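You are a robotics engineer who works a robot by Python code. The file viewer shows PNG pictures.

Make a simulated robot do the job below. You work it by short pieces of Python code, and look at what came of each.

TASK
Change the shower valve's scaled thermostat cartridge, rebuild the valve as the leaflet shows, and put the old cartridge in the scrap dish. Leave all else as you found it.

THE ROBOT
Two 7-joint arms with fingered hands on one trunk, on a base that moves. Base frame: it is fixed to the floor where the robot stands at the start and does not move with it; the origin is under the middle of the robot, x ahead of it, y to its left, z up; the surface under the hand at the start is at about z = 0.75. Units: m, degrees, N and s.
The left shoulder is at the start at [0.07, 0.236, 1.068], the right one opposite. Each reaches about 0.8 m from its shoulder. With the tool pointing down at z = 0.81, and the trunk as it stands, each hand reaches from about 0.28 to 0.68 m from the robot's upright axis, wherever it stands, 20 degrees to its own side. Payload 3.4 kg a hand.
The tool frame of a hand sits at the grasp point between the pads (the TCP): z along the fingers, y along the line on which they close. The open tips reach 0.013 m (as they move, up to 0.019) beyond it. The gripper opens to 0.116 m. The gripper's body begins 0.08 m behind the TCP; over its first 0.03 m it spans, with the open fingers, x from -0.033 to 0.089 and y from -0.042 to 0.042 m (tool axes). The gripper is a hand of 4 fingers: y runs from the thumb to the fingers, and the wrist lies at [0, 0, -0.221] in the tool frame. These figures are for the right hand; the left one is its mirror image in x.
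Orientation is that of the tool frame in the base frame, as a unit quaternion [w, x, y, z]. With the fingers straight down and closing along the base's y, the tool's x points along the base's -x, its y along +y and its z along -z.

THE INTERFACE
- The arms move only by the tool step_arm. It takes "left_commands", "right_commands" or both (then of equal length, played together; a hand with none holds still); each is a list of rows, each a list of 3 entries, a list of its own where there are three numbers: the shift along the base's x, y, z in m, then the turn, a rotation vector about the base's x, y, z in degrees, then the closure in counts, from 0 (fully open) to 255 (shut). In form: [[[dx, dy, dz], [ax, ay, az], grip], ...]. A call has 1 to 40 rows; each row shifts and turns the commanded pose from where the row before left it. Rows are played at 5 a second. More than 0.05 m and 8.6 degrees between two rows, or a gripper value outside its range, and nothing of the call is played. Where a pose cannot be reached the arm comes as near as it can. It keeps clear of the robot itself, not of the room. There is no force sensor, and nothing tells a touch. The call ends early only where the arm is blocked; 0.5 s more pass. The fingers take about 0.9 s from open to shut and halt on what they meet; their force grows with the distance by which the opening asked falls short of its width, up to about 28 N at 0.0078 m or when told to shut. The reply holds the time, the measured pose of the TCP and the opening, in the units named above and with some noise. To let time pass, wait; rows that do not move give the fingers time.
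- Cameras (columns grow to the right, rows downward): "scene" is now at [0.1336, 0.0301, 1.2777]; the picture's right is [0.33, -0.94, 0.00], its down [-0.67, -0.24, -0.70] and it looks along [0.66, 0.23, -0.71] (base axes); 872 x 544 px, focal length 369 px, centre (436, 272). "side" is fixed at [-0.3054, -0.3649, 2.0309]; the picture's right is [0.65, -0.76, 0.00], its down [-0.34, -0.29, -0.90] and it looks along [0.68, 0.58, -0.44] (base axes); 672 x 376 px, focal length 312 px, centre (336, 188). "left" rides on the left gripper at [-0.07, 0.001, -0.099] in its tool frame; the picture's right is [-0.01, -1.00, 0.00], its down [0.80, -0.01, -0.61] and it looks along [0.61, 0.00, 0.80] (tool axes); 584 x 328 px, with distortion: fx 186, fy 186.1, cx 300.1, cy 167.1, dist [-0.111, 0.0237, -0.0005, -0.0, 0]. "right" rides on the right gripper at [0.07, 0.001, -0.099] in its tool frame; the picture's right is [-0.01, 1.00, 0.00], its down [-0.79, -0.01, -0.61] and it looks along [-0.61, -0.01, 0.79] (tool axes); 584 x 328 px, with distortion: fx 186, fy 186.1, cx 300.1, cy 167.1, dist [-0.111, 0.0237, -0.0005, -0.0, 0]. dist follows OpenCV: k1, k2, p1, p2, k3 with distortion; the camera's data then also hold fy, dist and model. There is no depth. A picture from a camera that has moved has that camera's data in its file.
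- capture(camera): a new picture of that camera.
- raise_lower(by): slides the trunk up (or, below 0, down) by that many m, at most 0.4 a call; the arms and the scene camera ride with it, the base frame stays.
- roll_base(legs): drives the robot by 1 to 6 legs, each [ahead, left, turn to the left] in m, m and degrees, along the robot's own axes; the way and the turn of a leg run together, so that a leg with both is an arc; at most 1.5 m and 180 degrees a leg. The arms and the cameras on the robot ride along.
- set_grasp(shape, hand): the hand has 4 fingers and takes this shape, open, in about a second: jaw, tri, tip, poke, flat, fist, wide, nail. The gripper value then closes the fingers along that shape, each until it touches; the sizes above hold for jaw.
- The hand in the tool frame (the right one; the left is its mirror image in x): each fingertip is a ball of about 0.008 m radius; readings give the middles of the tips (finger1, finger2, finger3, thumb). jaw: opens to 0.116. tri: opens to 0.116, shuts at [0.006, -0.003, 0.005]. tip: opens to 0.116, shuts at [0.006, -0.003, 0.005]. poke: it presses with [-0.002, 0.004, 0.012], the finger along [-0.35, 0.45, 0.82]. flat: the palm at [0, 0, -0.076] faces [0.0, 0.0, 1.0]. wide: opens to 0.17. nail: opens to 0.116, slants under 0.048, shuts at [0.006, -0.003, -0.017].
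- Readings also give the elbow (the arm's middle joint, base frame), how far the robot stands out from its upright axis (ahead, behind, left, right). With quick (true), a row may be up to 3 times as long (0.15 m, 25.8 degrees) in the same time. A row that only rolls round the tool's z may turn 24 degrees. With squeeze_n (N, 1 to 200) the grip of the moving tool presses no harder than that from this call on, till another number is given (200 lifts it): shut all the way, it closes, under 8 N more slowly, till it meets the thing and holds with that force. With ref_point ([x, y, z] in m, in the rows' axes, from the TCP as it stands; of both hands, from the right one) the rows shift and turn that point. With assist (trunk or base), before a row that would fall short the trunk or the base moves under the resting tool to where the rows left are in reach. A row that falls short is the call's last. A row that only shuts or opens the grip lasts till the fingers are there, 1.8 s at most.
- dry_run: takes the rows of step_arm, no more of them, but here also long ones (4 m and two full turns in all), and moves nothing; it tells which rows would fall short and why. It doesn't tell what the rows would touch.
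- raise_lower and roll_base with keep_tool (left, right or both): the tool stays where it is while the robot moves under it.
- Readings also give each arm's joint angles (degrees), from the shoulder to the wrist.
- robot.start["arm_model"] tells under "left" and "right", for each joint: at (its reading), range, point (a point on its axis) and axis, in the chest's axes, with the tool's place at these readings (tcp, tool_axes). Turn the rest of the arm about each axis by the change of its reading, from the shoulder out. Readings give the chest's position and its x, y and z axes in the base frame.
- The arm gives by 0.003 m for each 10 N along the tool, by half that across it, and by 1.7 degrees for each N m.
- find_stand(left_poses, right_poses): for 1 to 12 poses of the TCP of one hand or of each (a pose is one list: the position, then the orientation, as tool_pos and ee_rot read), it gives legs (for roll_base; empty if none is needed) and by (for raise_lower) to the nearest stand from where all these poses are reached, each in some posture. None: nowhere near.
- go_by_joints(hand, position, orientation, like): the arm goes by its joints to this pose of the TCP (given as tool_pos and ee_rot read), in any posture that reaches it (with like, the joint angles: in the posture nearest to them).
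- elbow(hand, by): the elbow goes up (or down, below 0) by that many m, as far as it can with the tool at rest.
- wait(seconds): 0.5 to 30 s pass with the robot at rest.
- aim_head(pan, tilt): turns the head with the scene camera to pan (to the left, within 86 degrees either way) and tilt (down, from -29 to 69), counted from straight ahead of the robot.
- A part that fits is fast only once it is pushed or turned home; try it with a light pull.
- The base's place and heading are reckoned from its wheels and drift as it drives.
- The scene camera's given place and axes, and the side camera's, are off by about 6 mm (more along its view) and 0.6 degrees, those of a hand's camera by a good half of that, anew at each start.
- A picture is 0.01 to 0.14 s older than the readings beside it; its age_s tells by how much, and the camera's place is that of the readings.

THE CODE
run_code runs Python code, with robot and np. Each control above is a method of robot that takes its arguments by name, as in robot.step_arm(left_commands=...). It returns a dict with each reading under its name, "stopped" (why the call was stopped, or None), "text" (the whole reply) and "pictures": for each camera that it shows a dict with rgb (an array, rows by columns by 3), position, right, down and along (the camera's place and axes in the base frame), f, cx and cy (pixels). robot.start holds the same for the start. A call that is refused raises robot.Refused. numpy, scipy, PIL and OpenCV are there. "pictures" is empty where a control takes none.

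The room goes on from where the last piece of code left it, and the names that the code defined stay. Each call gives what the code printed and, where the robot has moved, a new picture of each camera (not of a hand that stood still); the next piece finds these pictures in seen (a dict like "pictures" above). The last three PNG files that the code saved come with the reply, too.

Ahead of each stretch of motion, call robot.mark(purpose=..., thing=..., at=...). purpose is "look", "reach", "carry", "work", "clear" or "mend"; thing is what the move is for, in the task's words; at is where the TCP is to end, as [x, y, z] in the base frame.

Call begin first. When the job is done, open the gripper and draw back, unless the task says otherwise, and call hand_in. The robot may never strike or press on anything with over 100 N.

Request:
begin()

```text
The code runs in /workdir/runs/start0.
clock: 0.0
left_tool_pos: [0.4033, 0.4019, 0.8991]
left_ee_rot: [0.0, 0.0, 1.0, -0.001]
left_gripper_width: 0.1158
left_shape: jaw
left_fingertips: [[-0.0198, 0.0661, 0.0049], [0.0189, 0.0657, 0.0045], [0.0191, -0.0665, 0.005], [-0.0191, -0.0662, 0.0048]]
left_joint angles: [27.3, 70.7, -7.8, 111.4, 80.4, -115.1, 115.2]
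left_elbow: [0.136, 0.4913, 0.9989]
right_tool_pos: [0.5078, -0.0393, 0.9631]
right_ee_rot: [-0.001, 0.0, 1.0, 0.0]
right_gripper_width: 0.116
right_shape: jaw
right_fingertips: [[0.0194, 0.0662, 0.0049], [-0.0193, 0.0664, 0.005], [-0.019, -0.0656, 0.0053], [0.0194, -0.066, 0.0055]]
right_joint angles: [85.8, 11.7, -61.7, 75.6, 78.2, -115.3, -29.8]
right_elbow: [0.3419, -0.2656, 1.0628]
trunk travel left (down, up): [-0.575, 0.365]
robot x, y, heading: [-0.0013, 0.0007, -0.1]
stands out: [0.556, 0.263, 0.566, 0.34]
chest position: [0.0035, 0.0009, 1.0687]
chest axes: [[1.0, 0.0, -0.0027], [0.0, 1.0, -0.0014], [0.0027, 0.0014, 1.0]]
head pan, tilt: [19.5, 45.5]
at 0 s; pictures: scene, right, left, side
```

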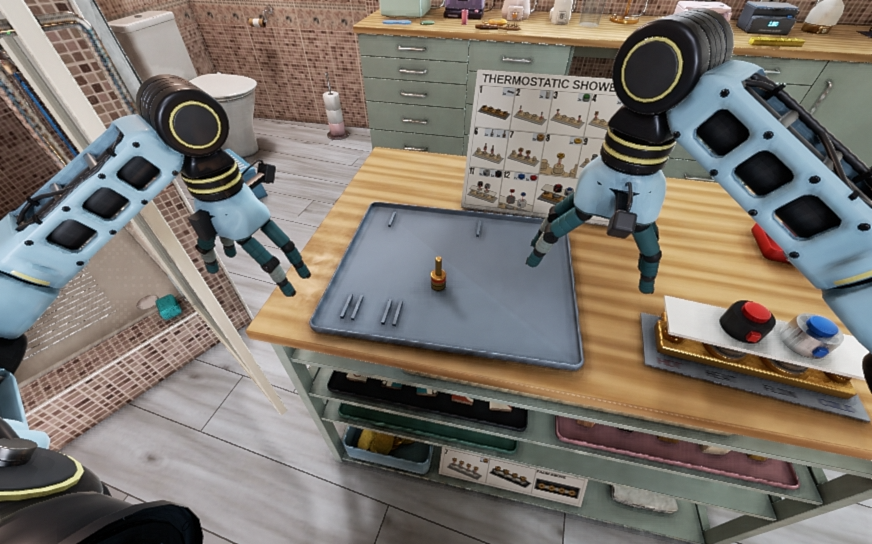

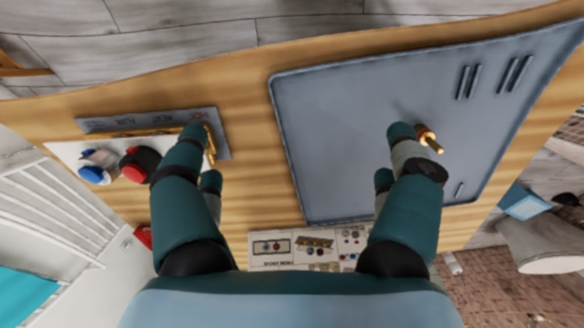

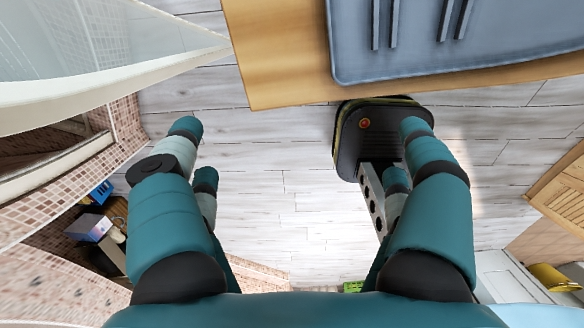

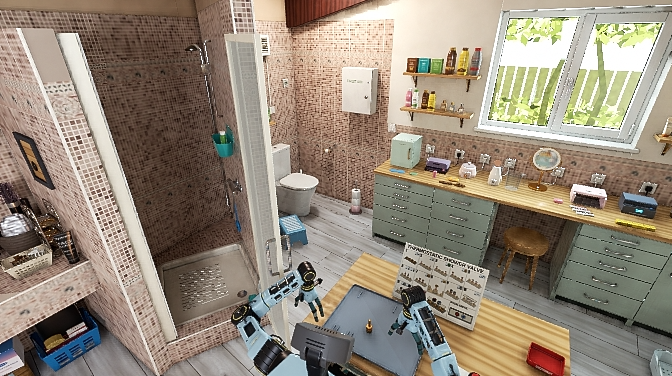

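```python
from PIL import Image
import numpy as np, json
def save(pic, name, box=None, s=3):
    im = Image.fromarray(np.asarray(pic['rgb']).astype('uint8'))
    if box: im = im.crop(box)
    im = im.resize((int(im.width*s), int(im.height*s)), Image.LANCZOS)
    im.save(name)
P = robot.start['pictures']
print(robot.start.keys())
for k,v in P.items():
    print(k, {a:b for a,b in v.items() if a!='rgb'})
save(P['scene'],'a.png',(440,50,660,240),5)
save(P['scene'],'b.png',(620,260,872,440),5)
save(P['scene'],'c.png',(420,430,620,520),6)
print(robot.start['arm_model'])
```

```text
dict_keys(['stopped', 'text', 'clock', 'left_tool_pos', 'left_ee_rot', 'left_gripper_width', 'left_shape', 'left_fingertips', 'left_joint angles', 'left_elbow', 'right_tool_pos', 'right_ee_rot', 'right_gripper_width', 'right_shape', 'right_fingertips', 'right_joint angles', 'right_elbow', 'trunk travel left (down, up)', 'robot x, y, heading', 'stands out', 'chest position', 'chest axes', 'head pan, tilt', 'pictures', 'arm_model'])
scene {'position': array([0.1336, 0.0301, 1.2777]), 'right': array([ 3.334e-01, -9.428e-01,  4.000e-04]), 'down': array([-0.6739, -0.2386, -0.6992]), 'along': array([ 0.6593,  0.2329, -0.7149]), 'f': 368.9, 'cx': 436.0, 'cy': 272.0, 'age_s': 0.113}
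right {'position': array([ 0.4374, -0.0394,  1.0638]), 'right': array([ 0.0101,  1.    , -0.0028]), 'down': array([ 0.7953, -0.0063,  0.6062]), 'along': array([ 0.6061, -0.0084, -0.7953]), 'f': 186.0, 'cx': 300.1, 'cy': 167.1, 'fy': 186.1, 'dist': array([-0.111 ,  0.0237, -0.0005, -0.    ,  0.    ]), 'model': 'radial', 'age_s': 0.112}
left {'position': array([0.4738, 0.4033, 0.998 ]), 'right': array([ 8.6e-03, -1.0e+00, -4.0e-04]), 'down': array([-0.7937, -0.0071,  0.6083]), 'along': array([-0.6083, -0.0049, -0.7938]), 'f': 186.0, 'cx': 300.1, 'cy': 167.1, 'fy': 186.1, 'dist': array([-0.111 ,  0.0237, -0.0005, -0.    ,  0.    ]), 'model': 'radial', 'age_s': 0.087}
side {'position': array([-0.3054, -0.3649,  2.0309]), 'right': array([ 0.6463, -0.7631,  0.    ]), 'down': array([-0.3395, -0.2875, -0.8956]), 'along': array([ 0.6834,  0.5788, -0.4449]), 'f': 311.8, 'cx': 336.0, 'cy': 188.0, 'age_s': 0.095}
{'left': {'at': [27.29, 70.66, -7.76, 111.4, 80.42, -115.08, 115.2], 'range': [[-66.0, 170.0], [-23.0, 147.0], [-147.0, 147.0], [2.0, 144.0], [-164.0, 164.0], [-115.0, 115.0], [-172.0, 172.0]], 'point': [[0.0671, 0.1677, 0.0005], [0.0671, 0.2346, 0.0006], [0.0796, 0.3121, -0.0234], [0.1357, 0.4915, -0.0696], [0.229, 0.4787, -0.0324], [0.3978, 0.3989, 0.0557], [0.398, 0.399, 0.0007]], 'axis': [[0.0, -1.0, -0.0014], [0.8874, -0.0006, 0.461], [-0.1527, -0.944, 0.2926], [0.3112, -0.3269, -0.8923], [-0.8176, 0.3865, -0.4267], [-0.4259, -0.9048, -0.0035], [-0.0043, -0.0018, 1.0]], 'slides': [False, False, False, False, False, False, False], 'tcp': [0.3987, 0.3994, -0.1657], 'tool_axes': [[-1.0, 0.0001, -0.0043], [0.0001, 1.0, 0.0018], [0.0043, 0.0018, -1.0]]}, 'right': {'at': [85.85, 11.67, -61.68, 75.63, 78.22, -115.3, -29.77], 'range': [[-66.0, 170.0], [-23.0, 147.0], [-147.0,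 147.0], [2.0, 144.0], [-164.0, 164.0], [-115.0, 115.0], [-172.0, 172.0]], 'point': [[0.0671, -0.1706, 0.0], [0.0671, -0.2375, 0.0], [0.1472, -0.2541, -0.0057], [0.3403, -0.2681, -0.0055], [0.4093, -0.2037, 0.0311], [0.5015, -0.0418, 0.1199], [0.5018, -0.0418, 0.0649]], 'axis': [[0.0, -1.0, -0.0014], [-0.0697, 0.0014, -0.9976], [0.9769, -0.2022, -0.0685], [-0.0344, -0.4657, 0.8843], [0.4466, 0.7844, 0.4305], [0.8682, -0.4962, 0.0033], [0.0046, 0.0014, -1.0]], 'slides': [False, False, False, False, False, False, False], 'tcp': [0.5025, -0.0415, -0.1015], 'tool_axes': [[-1.0, -0.0003, -0.0046], [-0.0003, 1.0, 0.0014], [0.0046, 0.0014, -1.0]]}}
at 0 s; pictures: a.png, b.png, c.png
```

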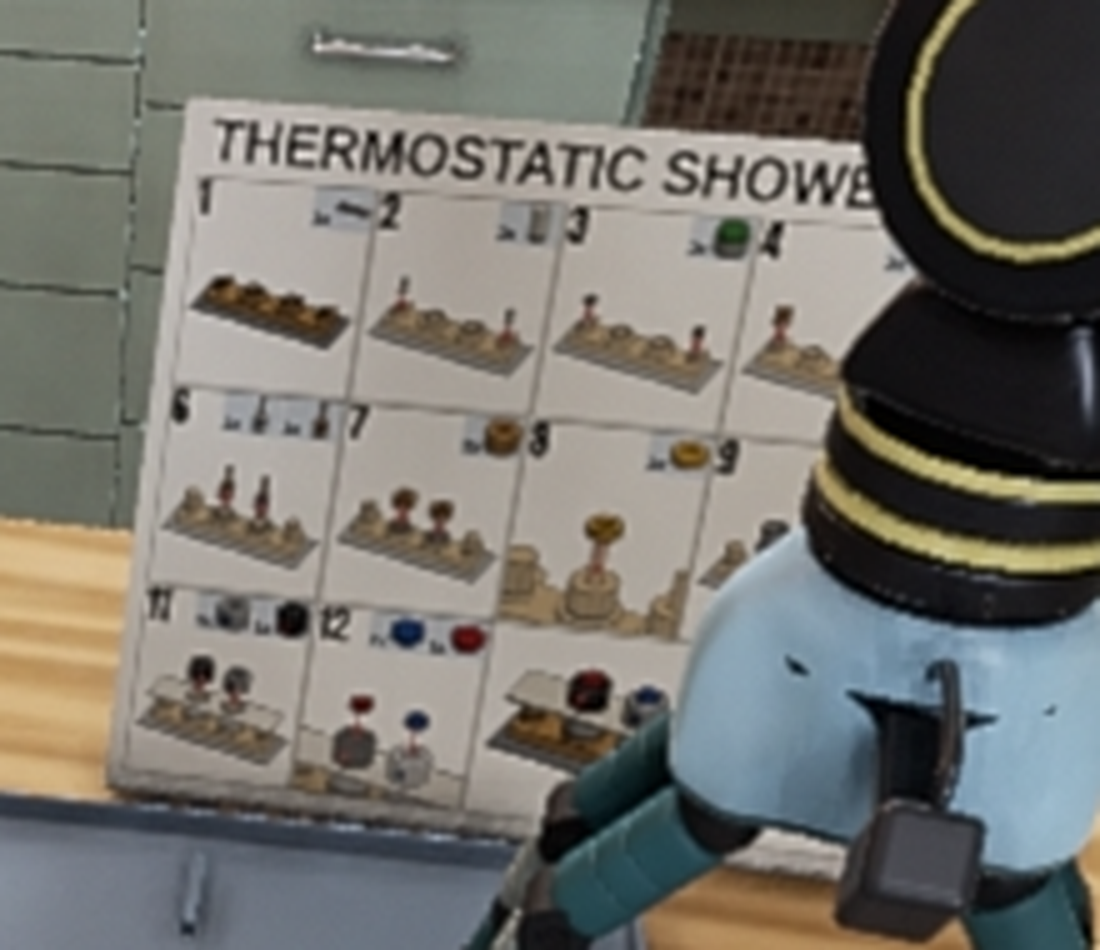

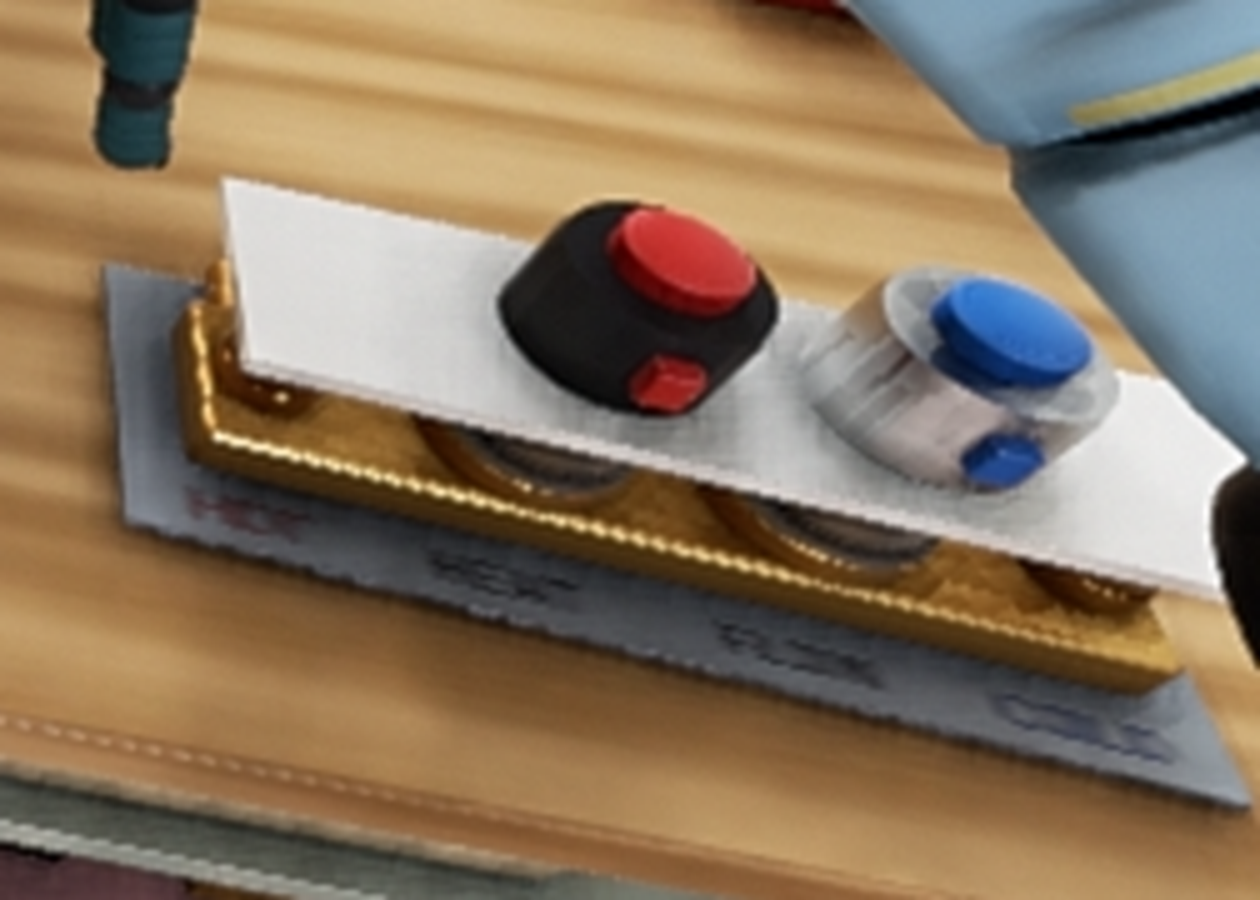

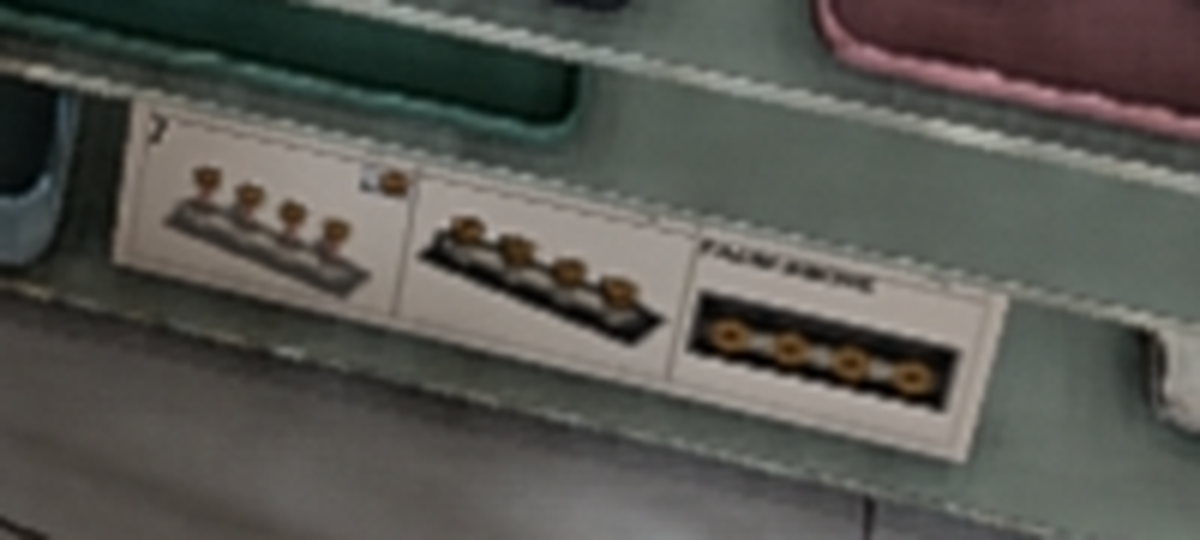

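```python
import cv2
from scipy.spatial.transform import Rotation as Rot
def ray(pic,u,v):
    if 'dist' in pic:
        K=np.array([[pic['f'],0,pic['cx']],[0,pic['fy'],pic['cy']],[0,0,1]])
        p=cv2.undistortPointsIter(np.array([[[u,v]]],float),K,np.array(pic['dist'],float),None,None,(cv2.TERM_CRITERIA_COUNT|cv2.TERM_CRITERIA_EPS,100,1e-9))[0,0]
        x,y=p
    else:
        x=(u-pic['cx'])/pic['f']; y=(v-pic['cy'])/pic['f']
    d=np.array(pic['right'])*x+np.array(pic['down'])*y+np.array(pic['along'])
    return np.array(pic['position'],float),d/np.linalg.norm(d)
def onz(pic,u,v,z):
    o,d=ray(pic,u,v); return o+d*(z-o[2])/d[2]
def proj(pic,p):
    q=np.array(p,float)-np.array(pic['position'])
    z=q@np.array(pic['along']); x=q@np.array(pic['right'])/z; y=q@np.array(pic['down'])/z
    if 'dist' in pic:
        k1,k2,p1,p2,k3=pic['dist']; r2=x*x+y*y; f=1+k1*r2+k2*r2**2+k3*r2**3
        x,y=x*f+2*p1*x*y+p2*(r2+2*x*x), y*f+p1*(r2+2*y*y)+2*p2*x*y
        return np.array([pic['f']*x+pic['cx'],pic['fy']*y+pic['cy']])
    return np.array([pic['f']*x+pic['cx'],pic['f']*y+pic['cy']])
def tri(obs):
    A=np.zeros((3,3));b=np.zeros(3);R=[]
    for pic,u,v in obs:
        o,d=ray(pic,u,v);M=np.eye(3)-np.outer(d,d);A+=M;b+=M@o;R.append((o,M))
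    p=np.linalg.solve(A,b)
    return p,[float(np.linalg.norm(M@(p-o))) for o,M in R]
np.set_printoptions(precision=4,suppress=True)
S=P['scene']
for n,(u,v,z) in dict(tblFL=(247,333,.75),tblBL=(374,148,.75),tblFR=(872,460,.75),trayFL=(310,328,.76),trayFR=(582,371,.76),trayBL=(372,203,.76),cart=(438,287,.755),plateFL=(645,364,.753),plateBL=(641,313,.753),plateFR=(870,421,.753),leafL=(462,208,.75),dish=(770,245,.76),redcap=(757,312,.85),bluecap=(823,326,.85)).items():
    print(n,onz(S,u,v,z))
save(P['side'],'a.png',(300,220,600,376),4)
save(P['right'],'b.png',None,2.5)
save(P['scene'],'c.png',(300,190,600,380),4)
```

```text
tblFL [0.3731 0.4598 0.75  ]
tblBL [1.046  0.5486 0.75  ]
tblFR [ 0.4835 -0.4642  0.75  ]
trayFL [0.413  0.3571 0.76  ]
trayFR [ 0.4838 -0.0871  0.76  ]
trayBL [0.7783 0.421  0.76  ]
cart [0.5792 0.1835 0.755 ]
plateFL [ 0.535  -0.1828  0.753 ]
plateBL [ 0.6433 -0.1802  0.753 ]
plateFR [ 0.5438 -0.4819  0.753 ]
leafL [0.8446 0.2149 0.75  ]
dish [ 0.9222 -0.4407  0.76  ]
redcap [ 0.6078 -0.3018  0.85  ]
bluecap [ 0.6103 -0.3841  0.85  ]
at 0 s; pictures: a.png, b.png, c.png
```

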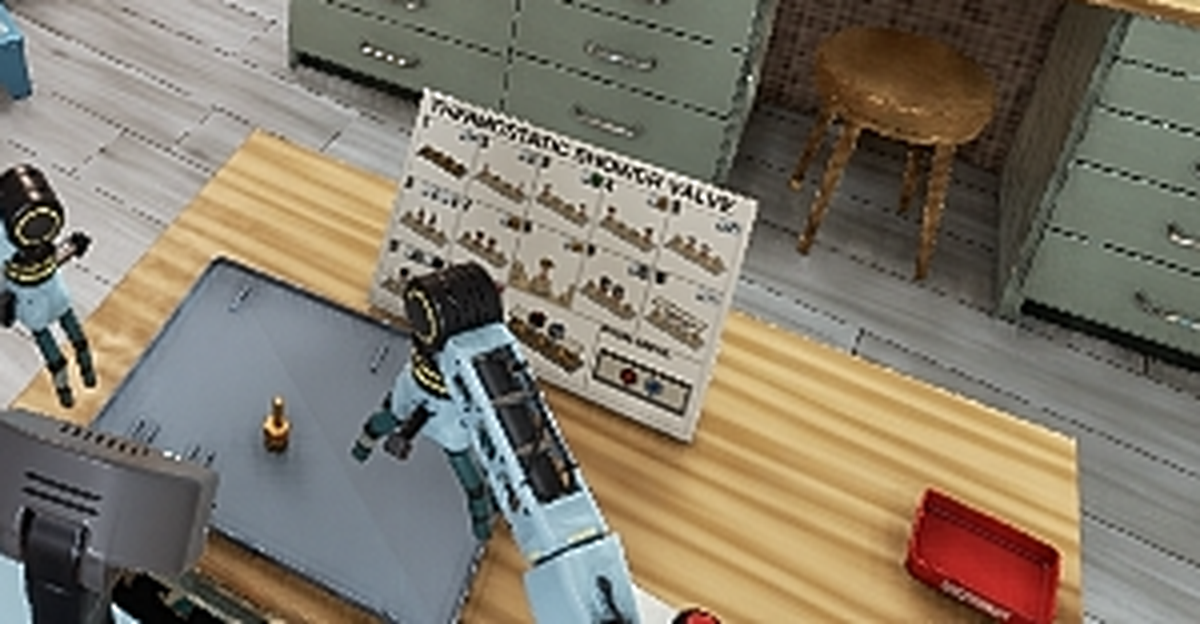

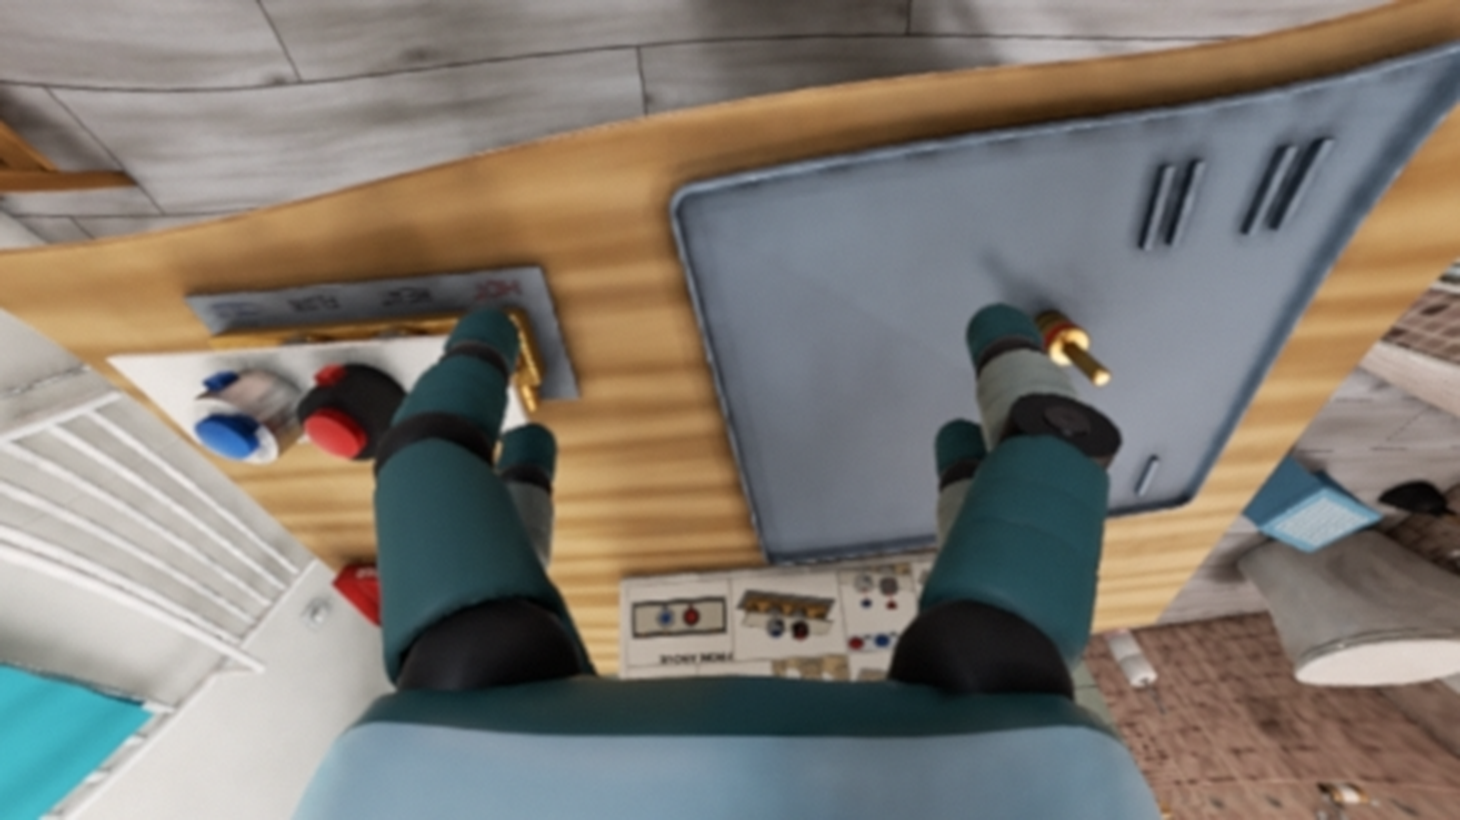

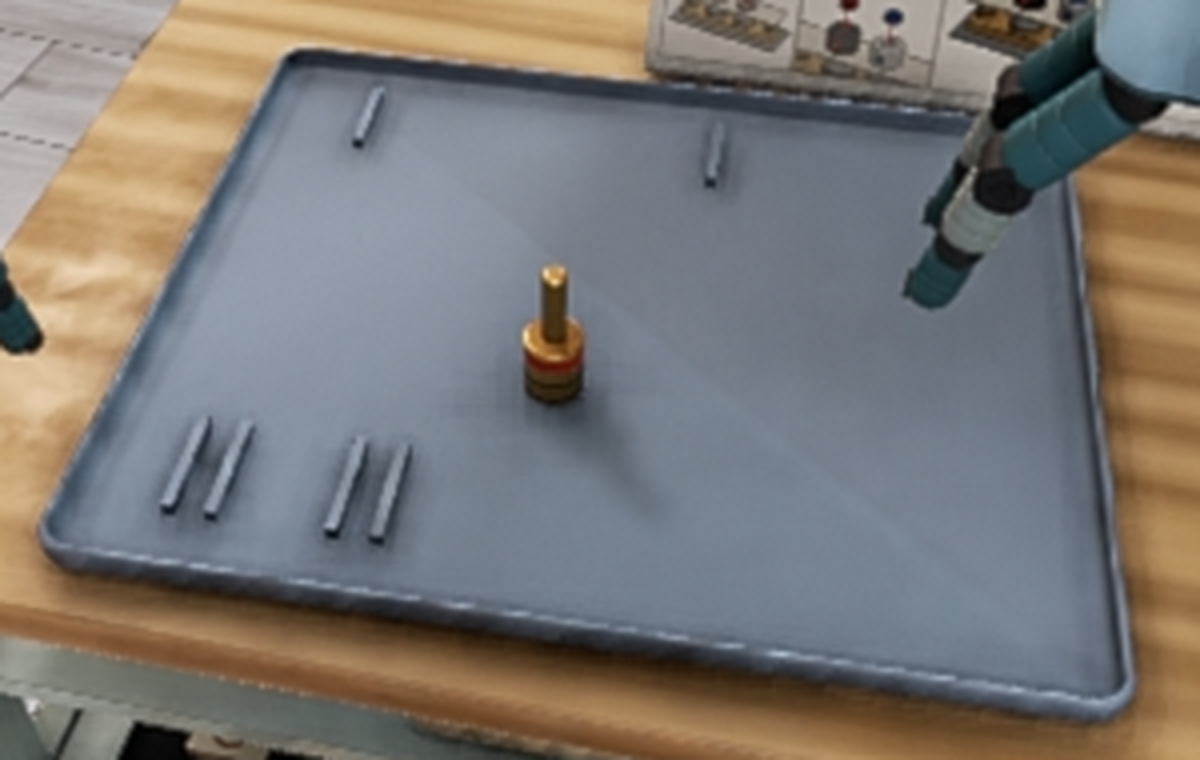

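```python
L=P['left']
for z in (0.1,0.2,0.3): print(z,onz(L,385,96,z),onz(L,335,150,z),onz(L,435,120,z))
print(onz(P['right'],52,72,0),onz(P['right'],0,72,0))
robot.mark(purpose="look",thing="shower valve and the floor before it",at=[0.508,-0.039,0.963])
r=robot.aim_head(pan=-48,tilt=55)
print(r['text'])
```

```text
0.1 [ 0.2233 -0.0102  0.1   ] [-0.0897  0.1996  0.1   ] [ 0.1108 -0.3253  0.1   ]
0.2 [0.2512 0.0358 0.2   ] [-0.027   0.2223  0.2   ] [ 0.1512 -0.2442  0.2   ]
0.3 [0.2791 0.0819 0.3   ] [0.0358 0.245  0.3   ] [ 0.1916 -0.1631  0.3   ]
[ 0.5549 -1.4632  0.    ] [ 0.5685 -1.7228  0.    ]
clock: 1.8
left_tool_pos: [0.4032, 0.4017, 0.8996]
left_ee_rot: [0.0, 0.0, 1.0, -0.001]
left_gripper_width: 0.1158
left_shape: jaw
left_fingertips: [[-0.0198, 0.0661, 0.0049], [0.0189, 0.0657, 0.0045], [0.0191, -0.0665, 0.005], [-0.0191, -0.0662, 0.0048]]
left_joint angles: [27.4, 70.6, -7.8, 111.3, 80.5, -115.2, 115.2]
left_elbow: [0.1394, 0.4921, 0.998]
right_tool_pos: [0.5073, -0.0391, 0.9629]
right_ee_rot: [-0.001, 0.0, 1.0, 0.0]
right_gripper_width: 0.116
right_shape: jaw
right_fingertips: [[0.0194, 0.0662, 0.0049], [-0.0193, 0.0664, 0.005], [-0.019, -0.0656, 0.0053], [0.0194, -0.066, 0.0055]]
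right_joint angles: [85.8, 11.6, -61.7, 75.6, 78.2, -115.4, -29.7]
right_elbow: [0.3421, -0.2656, 1.0617]
trunk travel left (down, up): [-0.575, 0.365]
robot x, y, heading: [-0.0013, 0.0007, -0.1]
stands out: [0.556, 0.263, 0.565, 0.34]
chest position: [0.0035, 0.0009, 1.0687]
chest axes: [[1.0, 0.0, -0.0027], [0.0, 1.0, -0.0013], [0.0027, 0.0013, 1.0]]
head pan, tilt: [-48.0, 55.0]
at 2 s; pictures: scene, side
```

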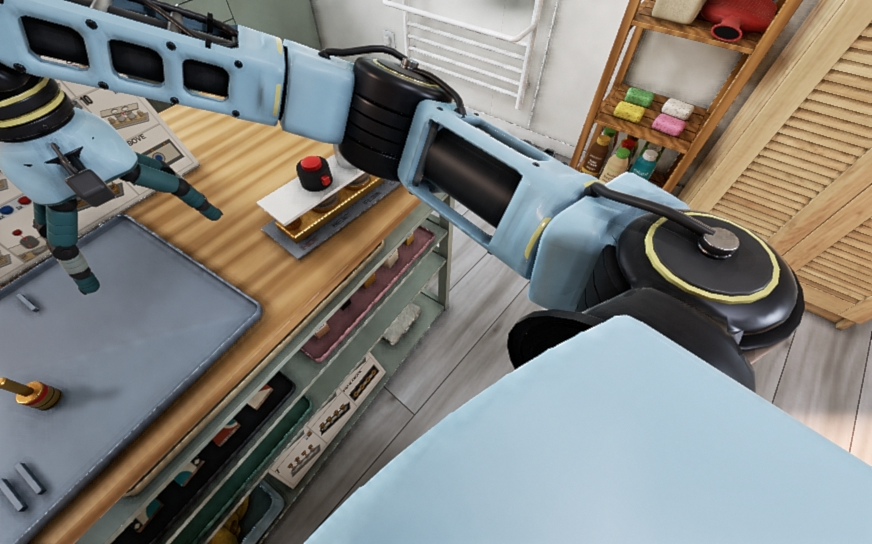

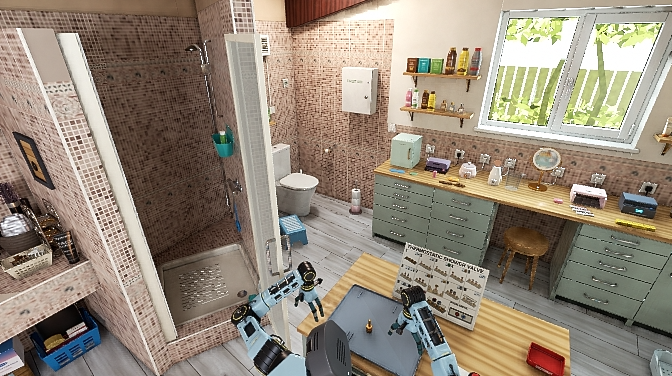

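```python
S2=seen['scene']; R0=P['right']
print('red',tri([(S,757.5,311),(S2,311,162),(R0,133.5,174.5)]))
print('red',tri([(S,757.5,311),(R0,133.5,174.5)]))
print('blue',tri([(S,823,326),(R0,90,175)]))
print('cart top',tri([(S,438.5,258),(R0,440.5,150.5)]))
print('plate FL',tri([(S,645,364.3),(R0,216.5,107)]))
print('plate FR',tri([(S,870,421),(R0,74,119)]))
print('plate BL',tri([(S,641,313),(R0,231.5,159.5)]))
print('tray FR',tri([(S,580,368),(R0,272,77)]))
print(onz(S2,445,312,0),onz(S2,840,328,0))
print(onz(P['side'],546,358,0.76))
```

```text
red (array([ 0.5972, -0.292 ,  0.8646]), [0.0023847420222661265, 0.0018965333530619052, 0.0034525110087265396])
red (array([ 0.6006, -0.2961,  0.8619]), [0.002646452934564281, 0.002646452934564377])
blue (array([ 0.6004, -0.3747,  0.8629]), [0.0030639358398027844, 0.00306393583980258])
cart top (array([0.59  , 0.1866, 0.821 ]), [0.0003971330265225707, 0.0003971330265227054])
plate FL (array([ 0.5463, -0.1908,  0.7388]), [0.0021237835102755273, 0.0021237835102755316])
plate FR (array([ 0.5516, -0.491 ,  0.7474]), [0.0031235579652158485, 0.003123557965215872])
plate BL (array([ 0.6682, -0.1926,  0.7293]), [0.0028220107821556196, 0.0028220107821557835])
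tray FR (array([ 0.4978, -0.0864,  0.7459]), [0.00043856457420037264, 0.0004385645742003512])
[ 0.5408 -0.5972  0.    ] [-0.6172 -1.5507  0.    ]
[ 0.966  -0.4901  0.76  ]
at 2 s; pictures: none, as the robot has not moved
```

```python
robot.mark(purpose="reach",thing="shower valve",at=[0.608,-0.329,0.963])
r=robot.roll_base(legs=[[0.10,-0.29,0]])
print(r['stopped'], r['robot x, y, heading'])
r=robot.aim_head(pan=14,tilt=40)
print(r['text'])
```

```text
None [0.1013, -0.2909, 0.0]
clock: 6.2
left_tool_pos: [0.504, 0.1139, 0.8996]
left_ee_rot: [0.0, -0.001, 1.0, -0.001]
left_gripper_width: 0.1158
left_shape: jaw
left_fingertips: [[-0.0198, 0.0661, 0.0049], [0.0189, 0.0657, 0.0045], [0.0191, -0.0665, 0.005], [-0.0191, -0.0662, 0.0048]]
left_joint angles: [27.4, 70.6, -7.8, 111.3, 80.5, -115.2, 115.2]
left_elbow: [0.2411, 0.207, 0.9993]
right_tool_pos: [0.6098, -0.3249, 0.9641]
right_ee_rot: [-0.001, 0.0, 1.0, 0.0]
right_gripper_width: 0.116
right_shape: jaw
right_fingertips: [[0.0194, 0.0662, 0.0049], [-0.0193, 0.0664, 0.005], [-0.019, -0.0656, 0.0053], [0.0194, -0.066, 0.0055]]
right_joint angles: [85.9, 11.7, -61.7, 75.6, 78.2, -115.4, -29.8]
right_elbow: [0.4444, -0.5517, 1.0604]
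trunk travel left (down, up): [-0.575, 0.365]
robot x, y, heading: [0.1013, -0.2909, 0.0]
stands out: [0.556, 0.263, 0.566, 0.34]
chest position: [0.104, -0.2868, 1.0683]
chest axes: [[1.0, 0.0013, -0.0027], [-0.0014, 1.0, -0.0014], [0.0027, 0.0014, 1.0]]
head pan, tilt: [13.9, 39.9]
at 6 s; pictures: scene, right, left, side
```

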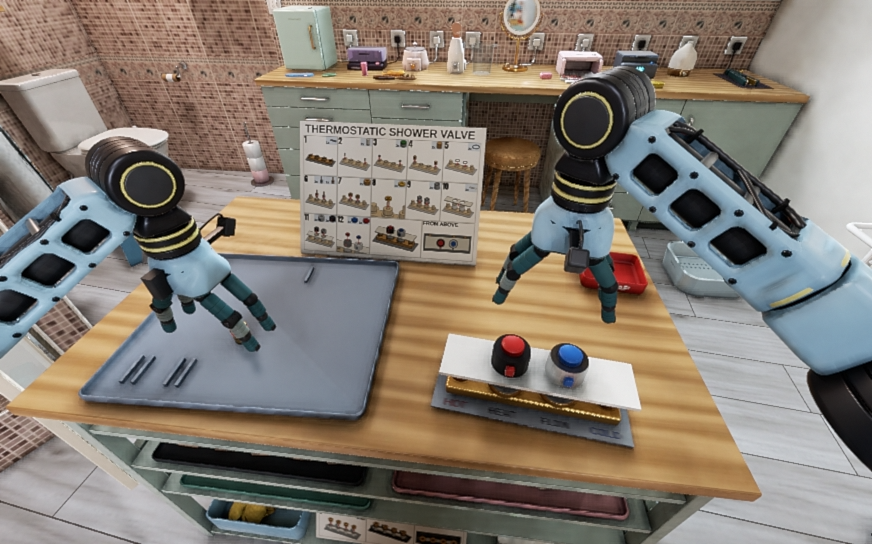

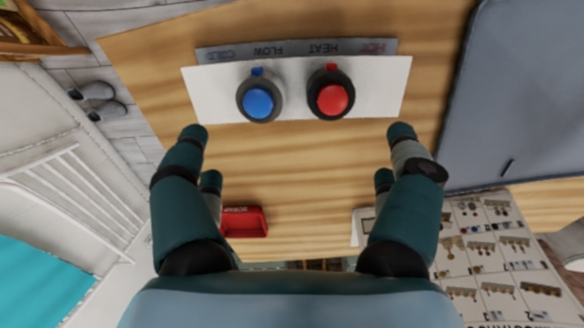

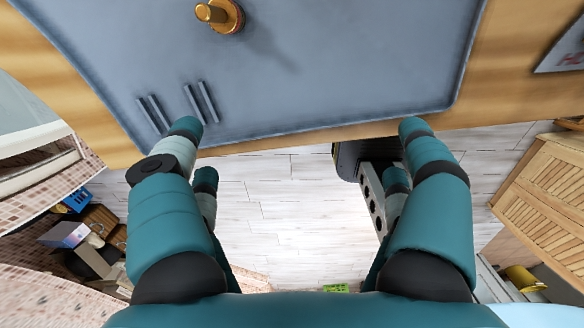

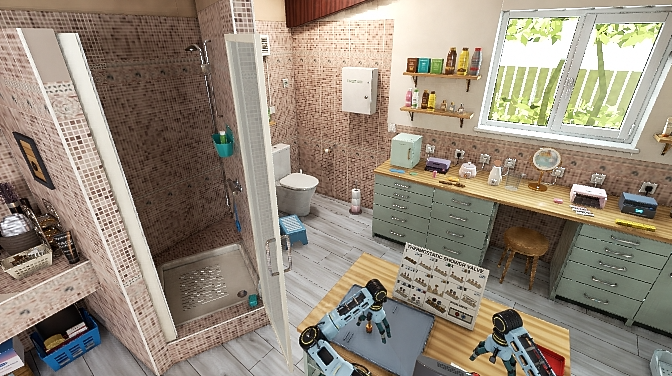

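```python
def cap(cam,n=1):
    acc=None;ps=[]
    for i in range(n):
        p=robot.capture(camera=cam)['pictures'][cam]; ps.append(p)
    q=dict(ps[-1]); q['rgb']=np.mean([p['rgb'].astype(float) for p in ps],axis=0)
    for k in ('position','right','down','along'):
        q[k]=np.mean([p[k] for p in ps],axis=0)
    return q
def save(pic, name, box=None, s=3, sharp=0, rot=0, gamma=1):
    a=np.asarray(pic['rgb']).astype(np.float32)
    if box: a=a[box[1]:box[3],box[0]:box[2]]
    a=cv2.resize(a,None,fx=s,fy=s,interpolation=cv2.INTER_CUBIC)
    if sharp: a=a+sharp*(a-cv2.GaussianBlur(a,(0,0),s*0.9))
    a=np.clip(a,0,255)
    if gamma!=1: a=255*(a/255)**gamma
    if rot: a=np.rot90(a,rot)
    Image.fromarray(a.astype('uint8')).save(name)
S3=cap('scene',8); R3=cap('right',6); L3=cap('left',6)
save(S3,'a.png',(292,115,495,270),7,sharp=1)
save(S3,'b.png',(420,320,660,460),6,sharp=0.7)
save(R3,'c.png',(170,20,430,140),6,sharp=0.7,rot=2)
```

```text
at 6 s; pictures: a.png, b.png, c.png
```

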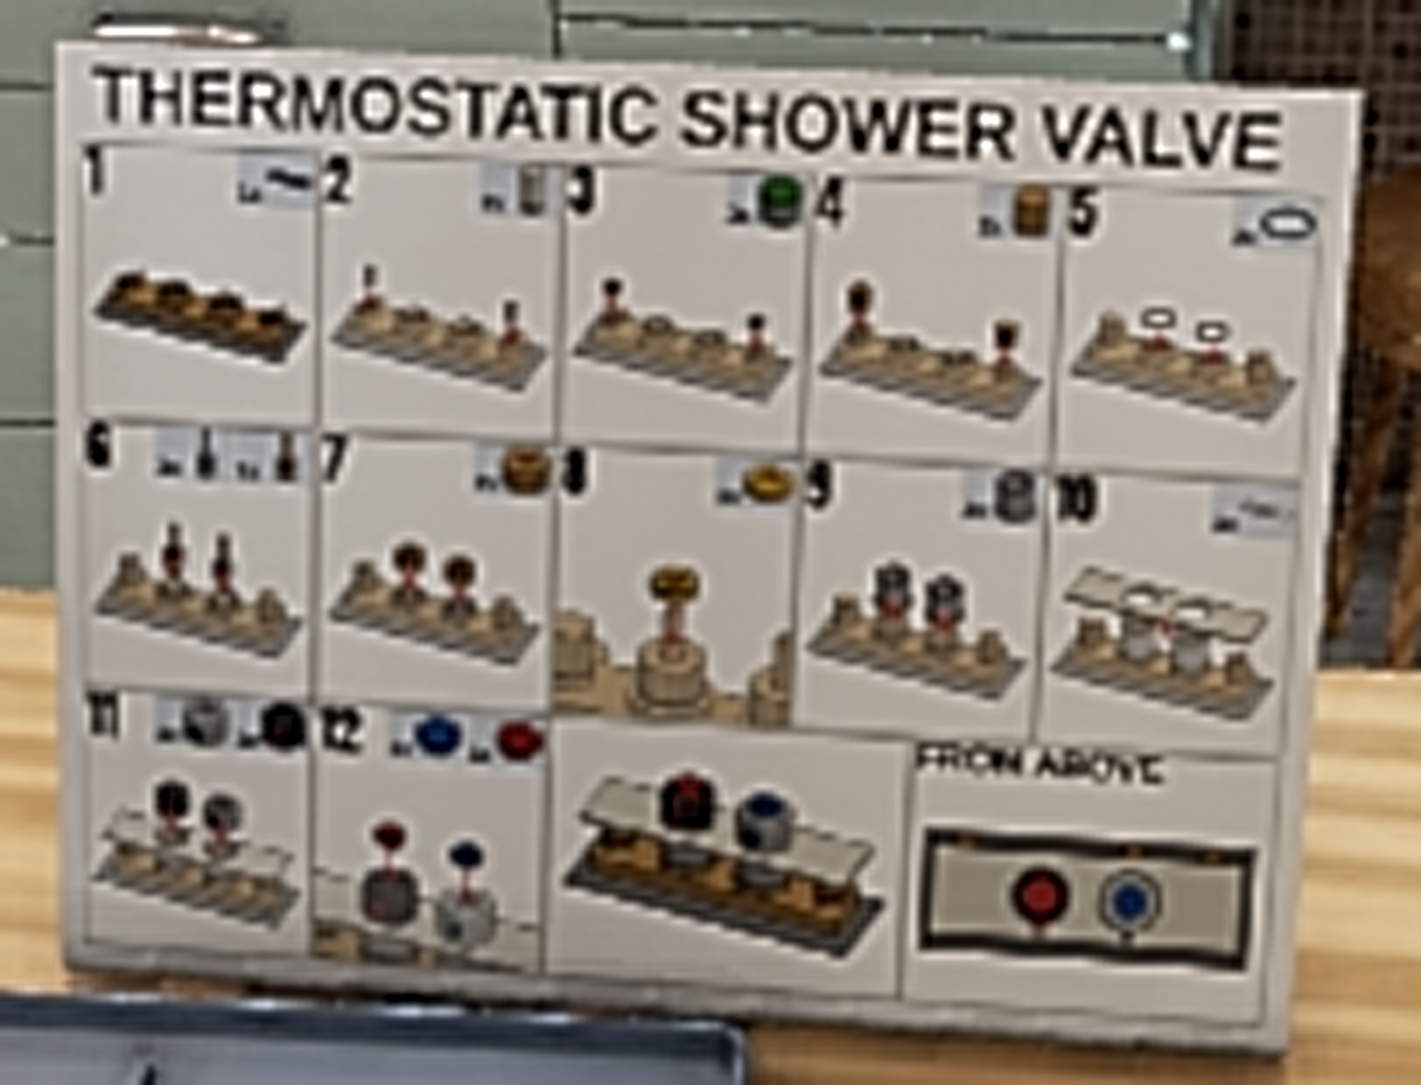

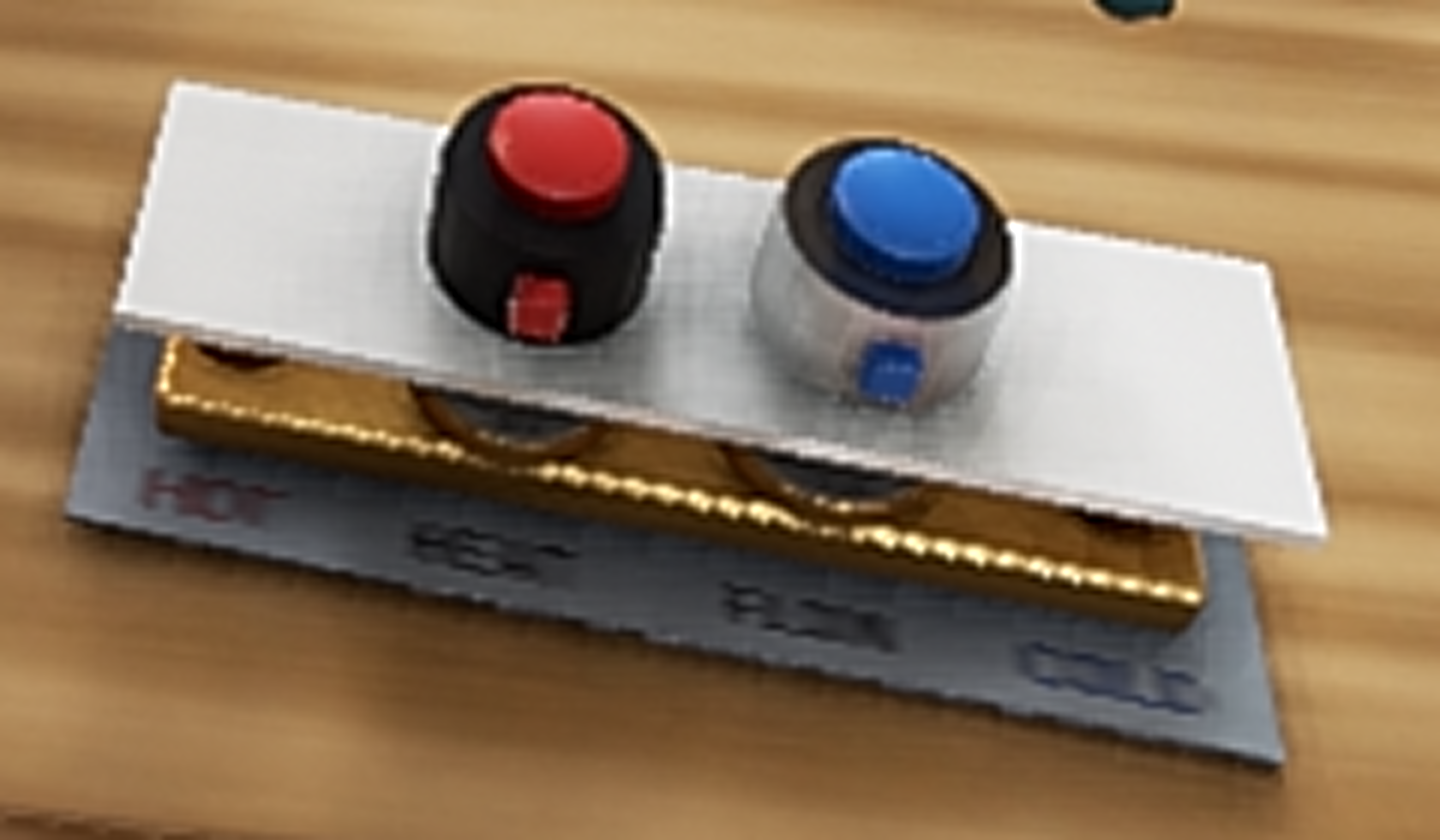

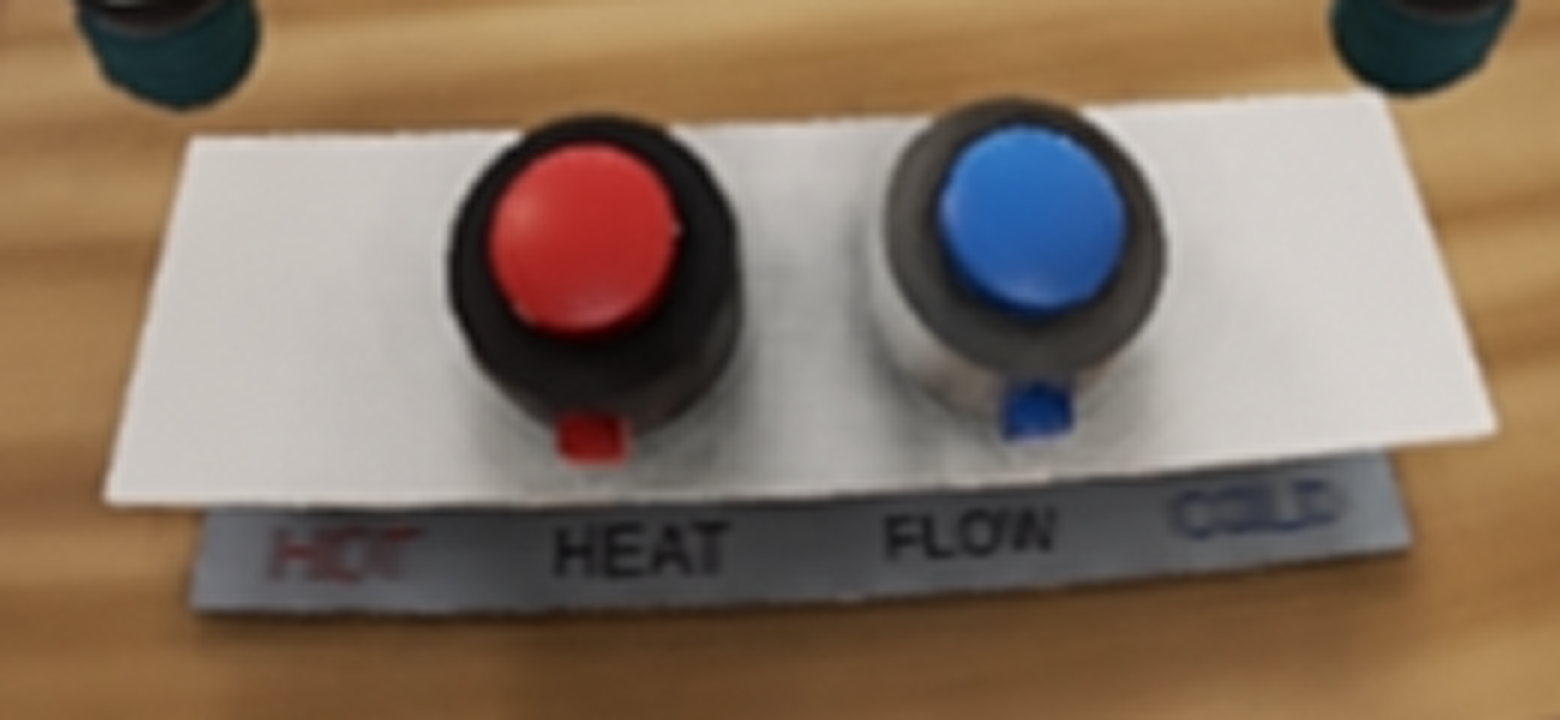

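```python
def sp(x,y,box,s): return (box[0]+(x+0.5)/s-0.5, box[1]+(y+0.5)/s-0.5)
def rp(x,y,box,s): 
    W=(box[2]-box[0])*s;H=(box[3]-box[1])*s
    return sp(W-1-x,H-1-y,box,s)
bS=(420,320,660,460);bR=(170,20,430,140)
pts={'plBL':((173,80),(190,138)),'plFL':((113,313),(105,498)),'plFR':((1328,537),(1498,430)),'plBR':((1270,265),(1383,92)),
'red':((558,148),(584,236)),'blue':((906,205),(1033,216)),'mFL':((66,516),(192,608)),'mFR':((1283,764),(1411,545)),
'redtab':((541,290),(592,437)),'bluetab':((894,357),(1038,410))}
T={}
for k,(a,b) in pts.items():
    T[k],e=tri([(S3,*sp(*a,bS,6)),(R3,*rp(*b,bR,6))]);print(k,T[k],np.round(e,4))
print(np.linalg.norm(T['plBL']-T['plFL']),np.linalg.norm(T['plFR']-T['plFL']),np.linalg.norm(T['red']-T['blue']),np.linalg.norm(T['mFL']-T['mFR']))
for p in (S3,R3,L3): print({k:v for k,v in p.items() if k!='rgb'})
save(L3,'a.png',(120,0,300,150),7,sharp=0.5)
save(S3,'b.png',(70,240,410,430),4,sharp=0.5)
save(S3,'c.png',(560,230,680,310),8,sharp=0.5)
```

```text
plBL [ 0.6383 -0.1873  0.8143] [0.0001 0.0001]
plFL [ 0.5605 -0.1896  0.8138] [0.0006 0.0006]
plFR [ 0.5695 -0.4758  0.8165] [0.0024 0.0024]
plBR [ 0.6461 -0.4739  0.8167] [0.0023 0.0023]
red [ 0.6041 -0.291   0.8564] [0.0008 0.0008]
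blue [ 0.6061 -0.3736  0.8584] [0.0017 0.0017]
mFL [ 0.5425 -0.1817  0.7447] [0.0008 0.0008]
mFR [ 0.5529 -0.4873  0.7441] [0.0024 0.0024]
redtab [ 0.5716 -0.2924  0.8427] [0.0016 0.0016]
bluetab [ 0.5751 -0.374   0.8411] [0.0017 0.0017]
0.07784292665863521 0.28630427624778093 0.08263717309158013 0.3057166380680171
{'position': array([ 0.2421, -0.2647,  1.2861]), 'right': array([ 0.2422, -0.9702,  0.0007]), 'down': array([-0.6251, -0.1565, -0.7647]), 'along': array([ 0.742 ,  0.1848, -0.6444]), 'f': 368.9, 'cx': 436.0, 'cy': 272.0, 'age_s': 0.085}
{'position': array([ 0.5397, -0.3266,  1.0638]), 'right': array([ 0.0068,  1.    , -0.0019]), 'down': array([ 0.7963, -0.0043,  0.6049]), 'along': array([ 0.6049, -0.0057, -0.7964]), 'f': 186.0, 'cx': 300.1, 'cy': 167.1, 'fy': 186.1, 'dist': array([-0.111 ,  0.0237, -0.0005, -0.    ,  0.    ]), 'model': 'radial', 'age_s': 0.085}
{'position': array([0.5758, 0.1155, 0.9974]), 'right': array([ 0.0103, -0.9999,  0.0017]), 'down': array([-0.7935, -0.0072,  0.6087]), 'along': array([-0.6086, -0.0077, -0.7935]), 'f': 186.0, 'cx': 300.1, 'cy': 167.1, 'fy': 186.1, 'dist': array([-0.111 ,  0.0237, -0.0005, -0.    ,  0.    ]), 'model': 'radial', 'age_s': 0.093}
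at 6 s; pictures: a.png, b.png, c.png
```

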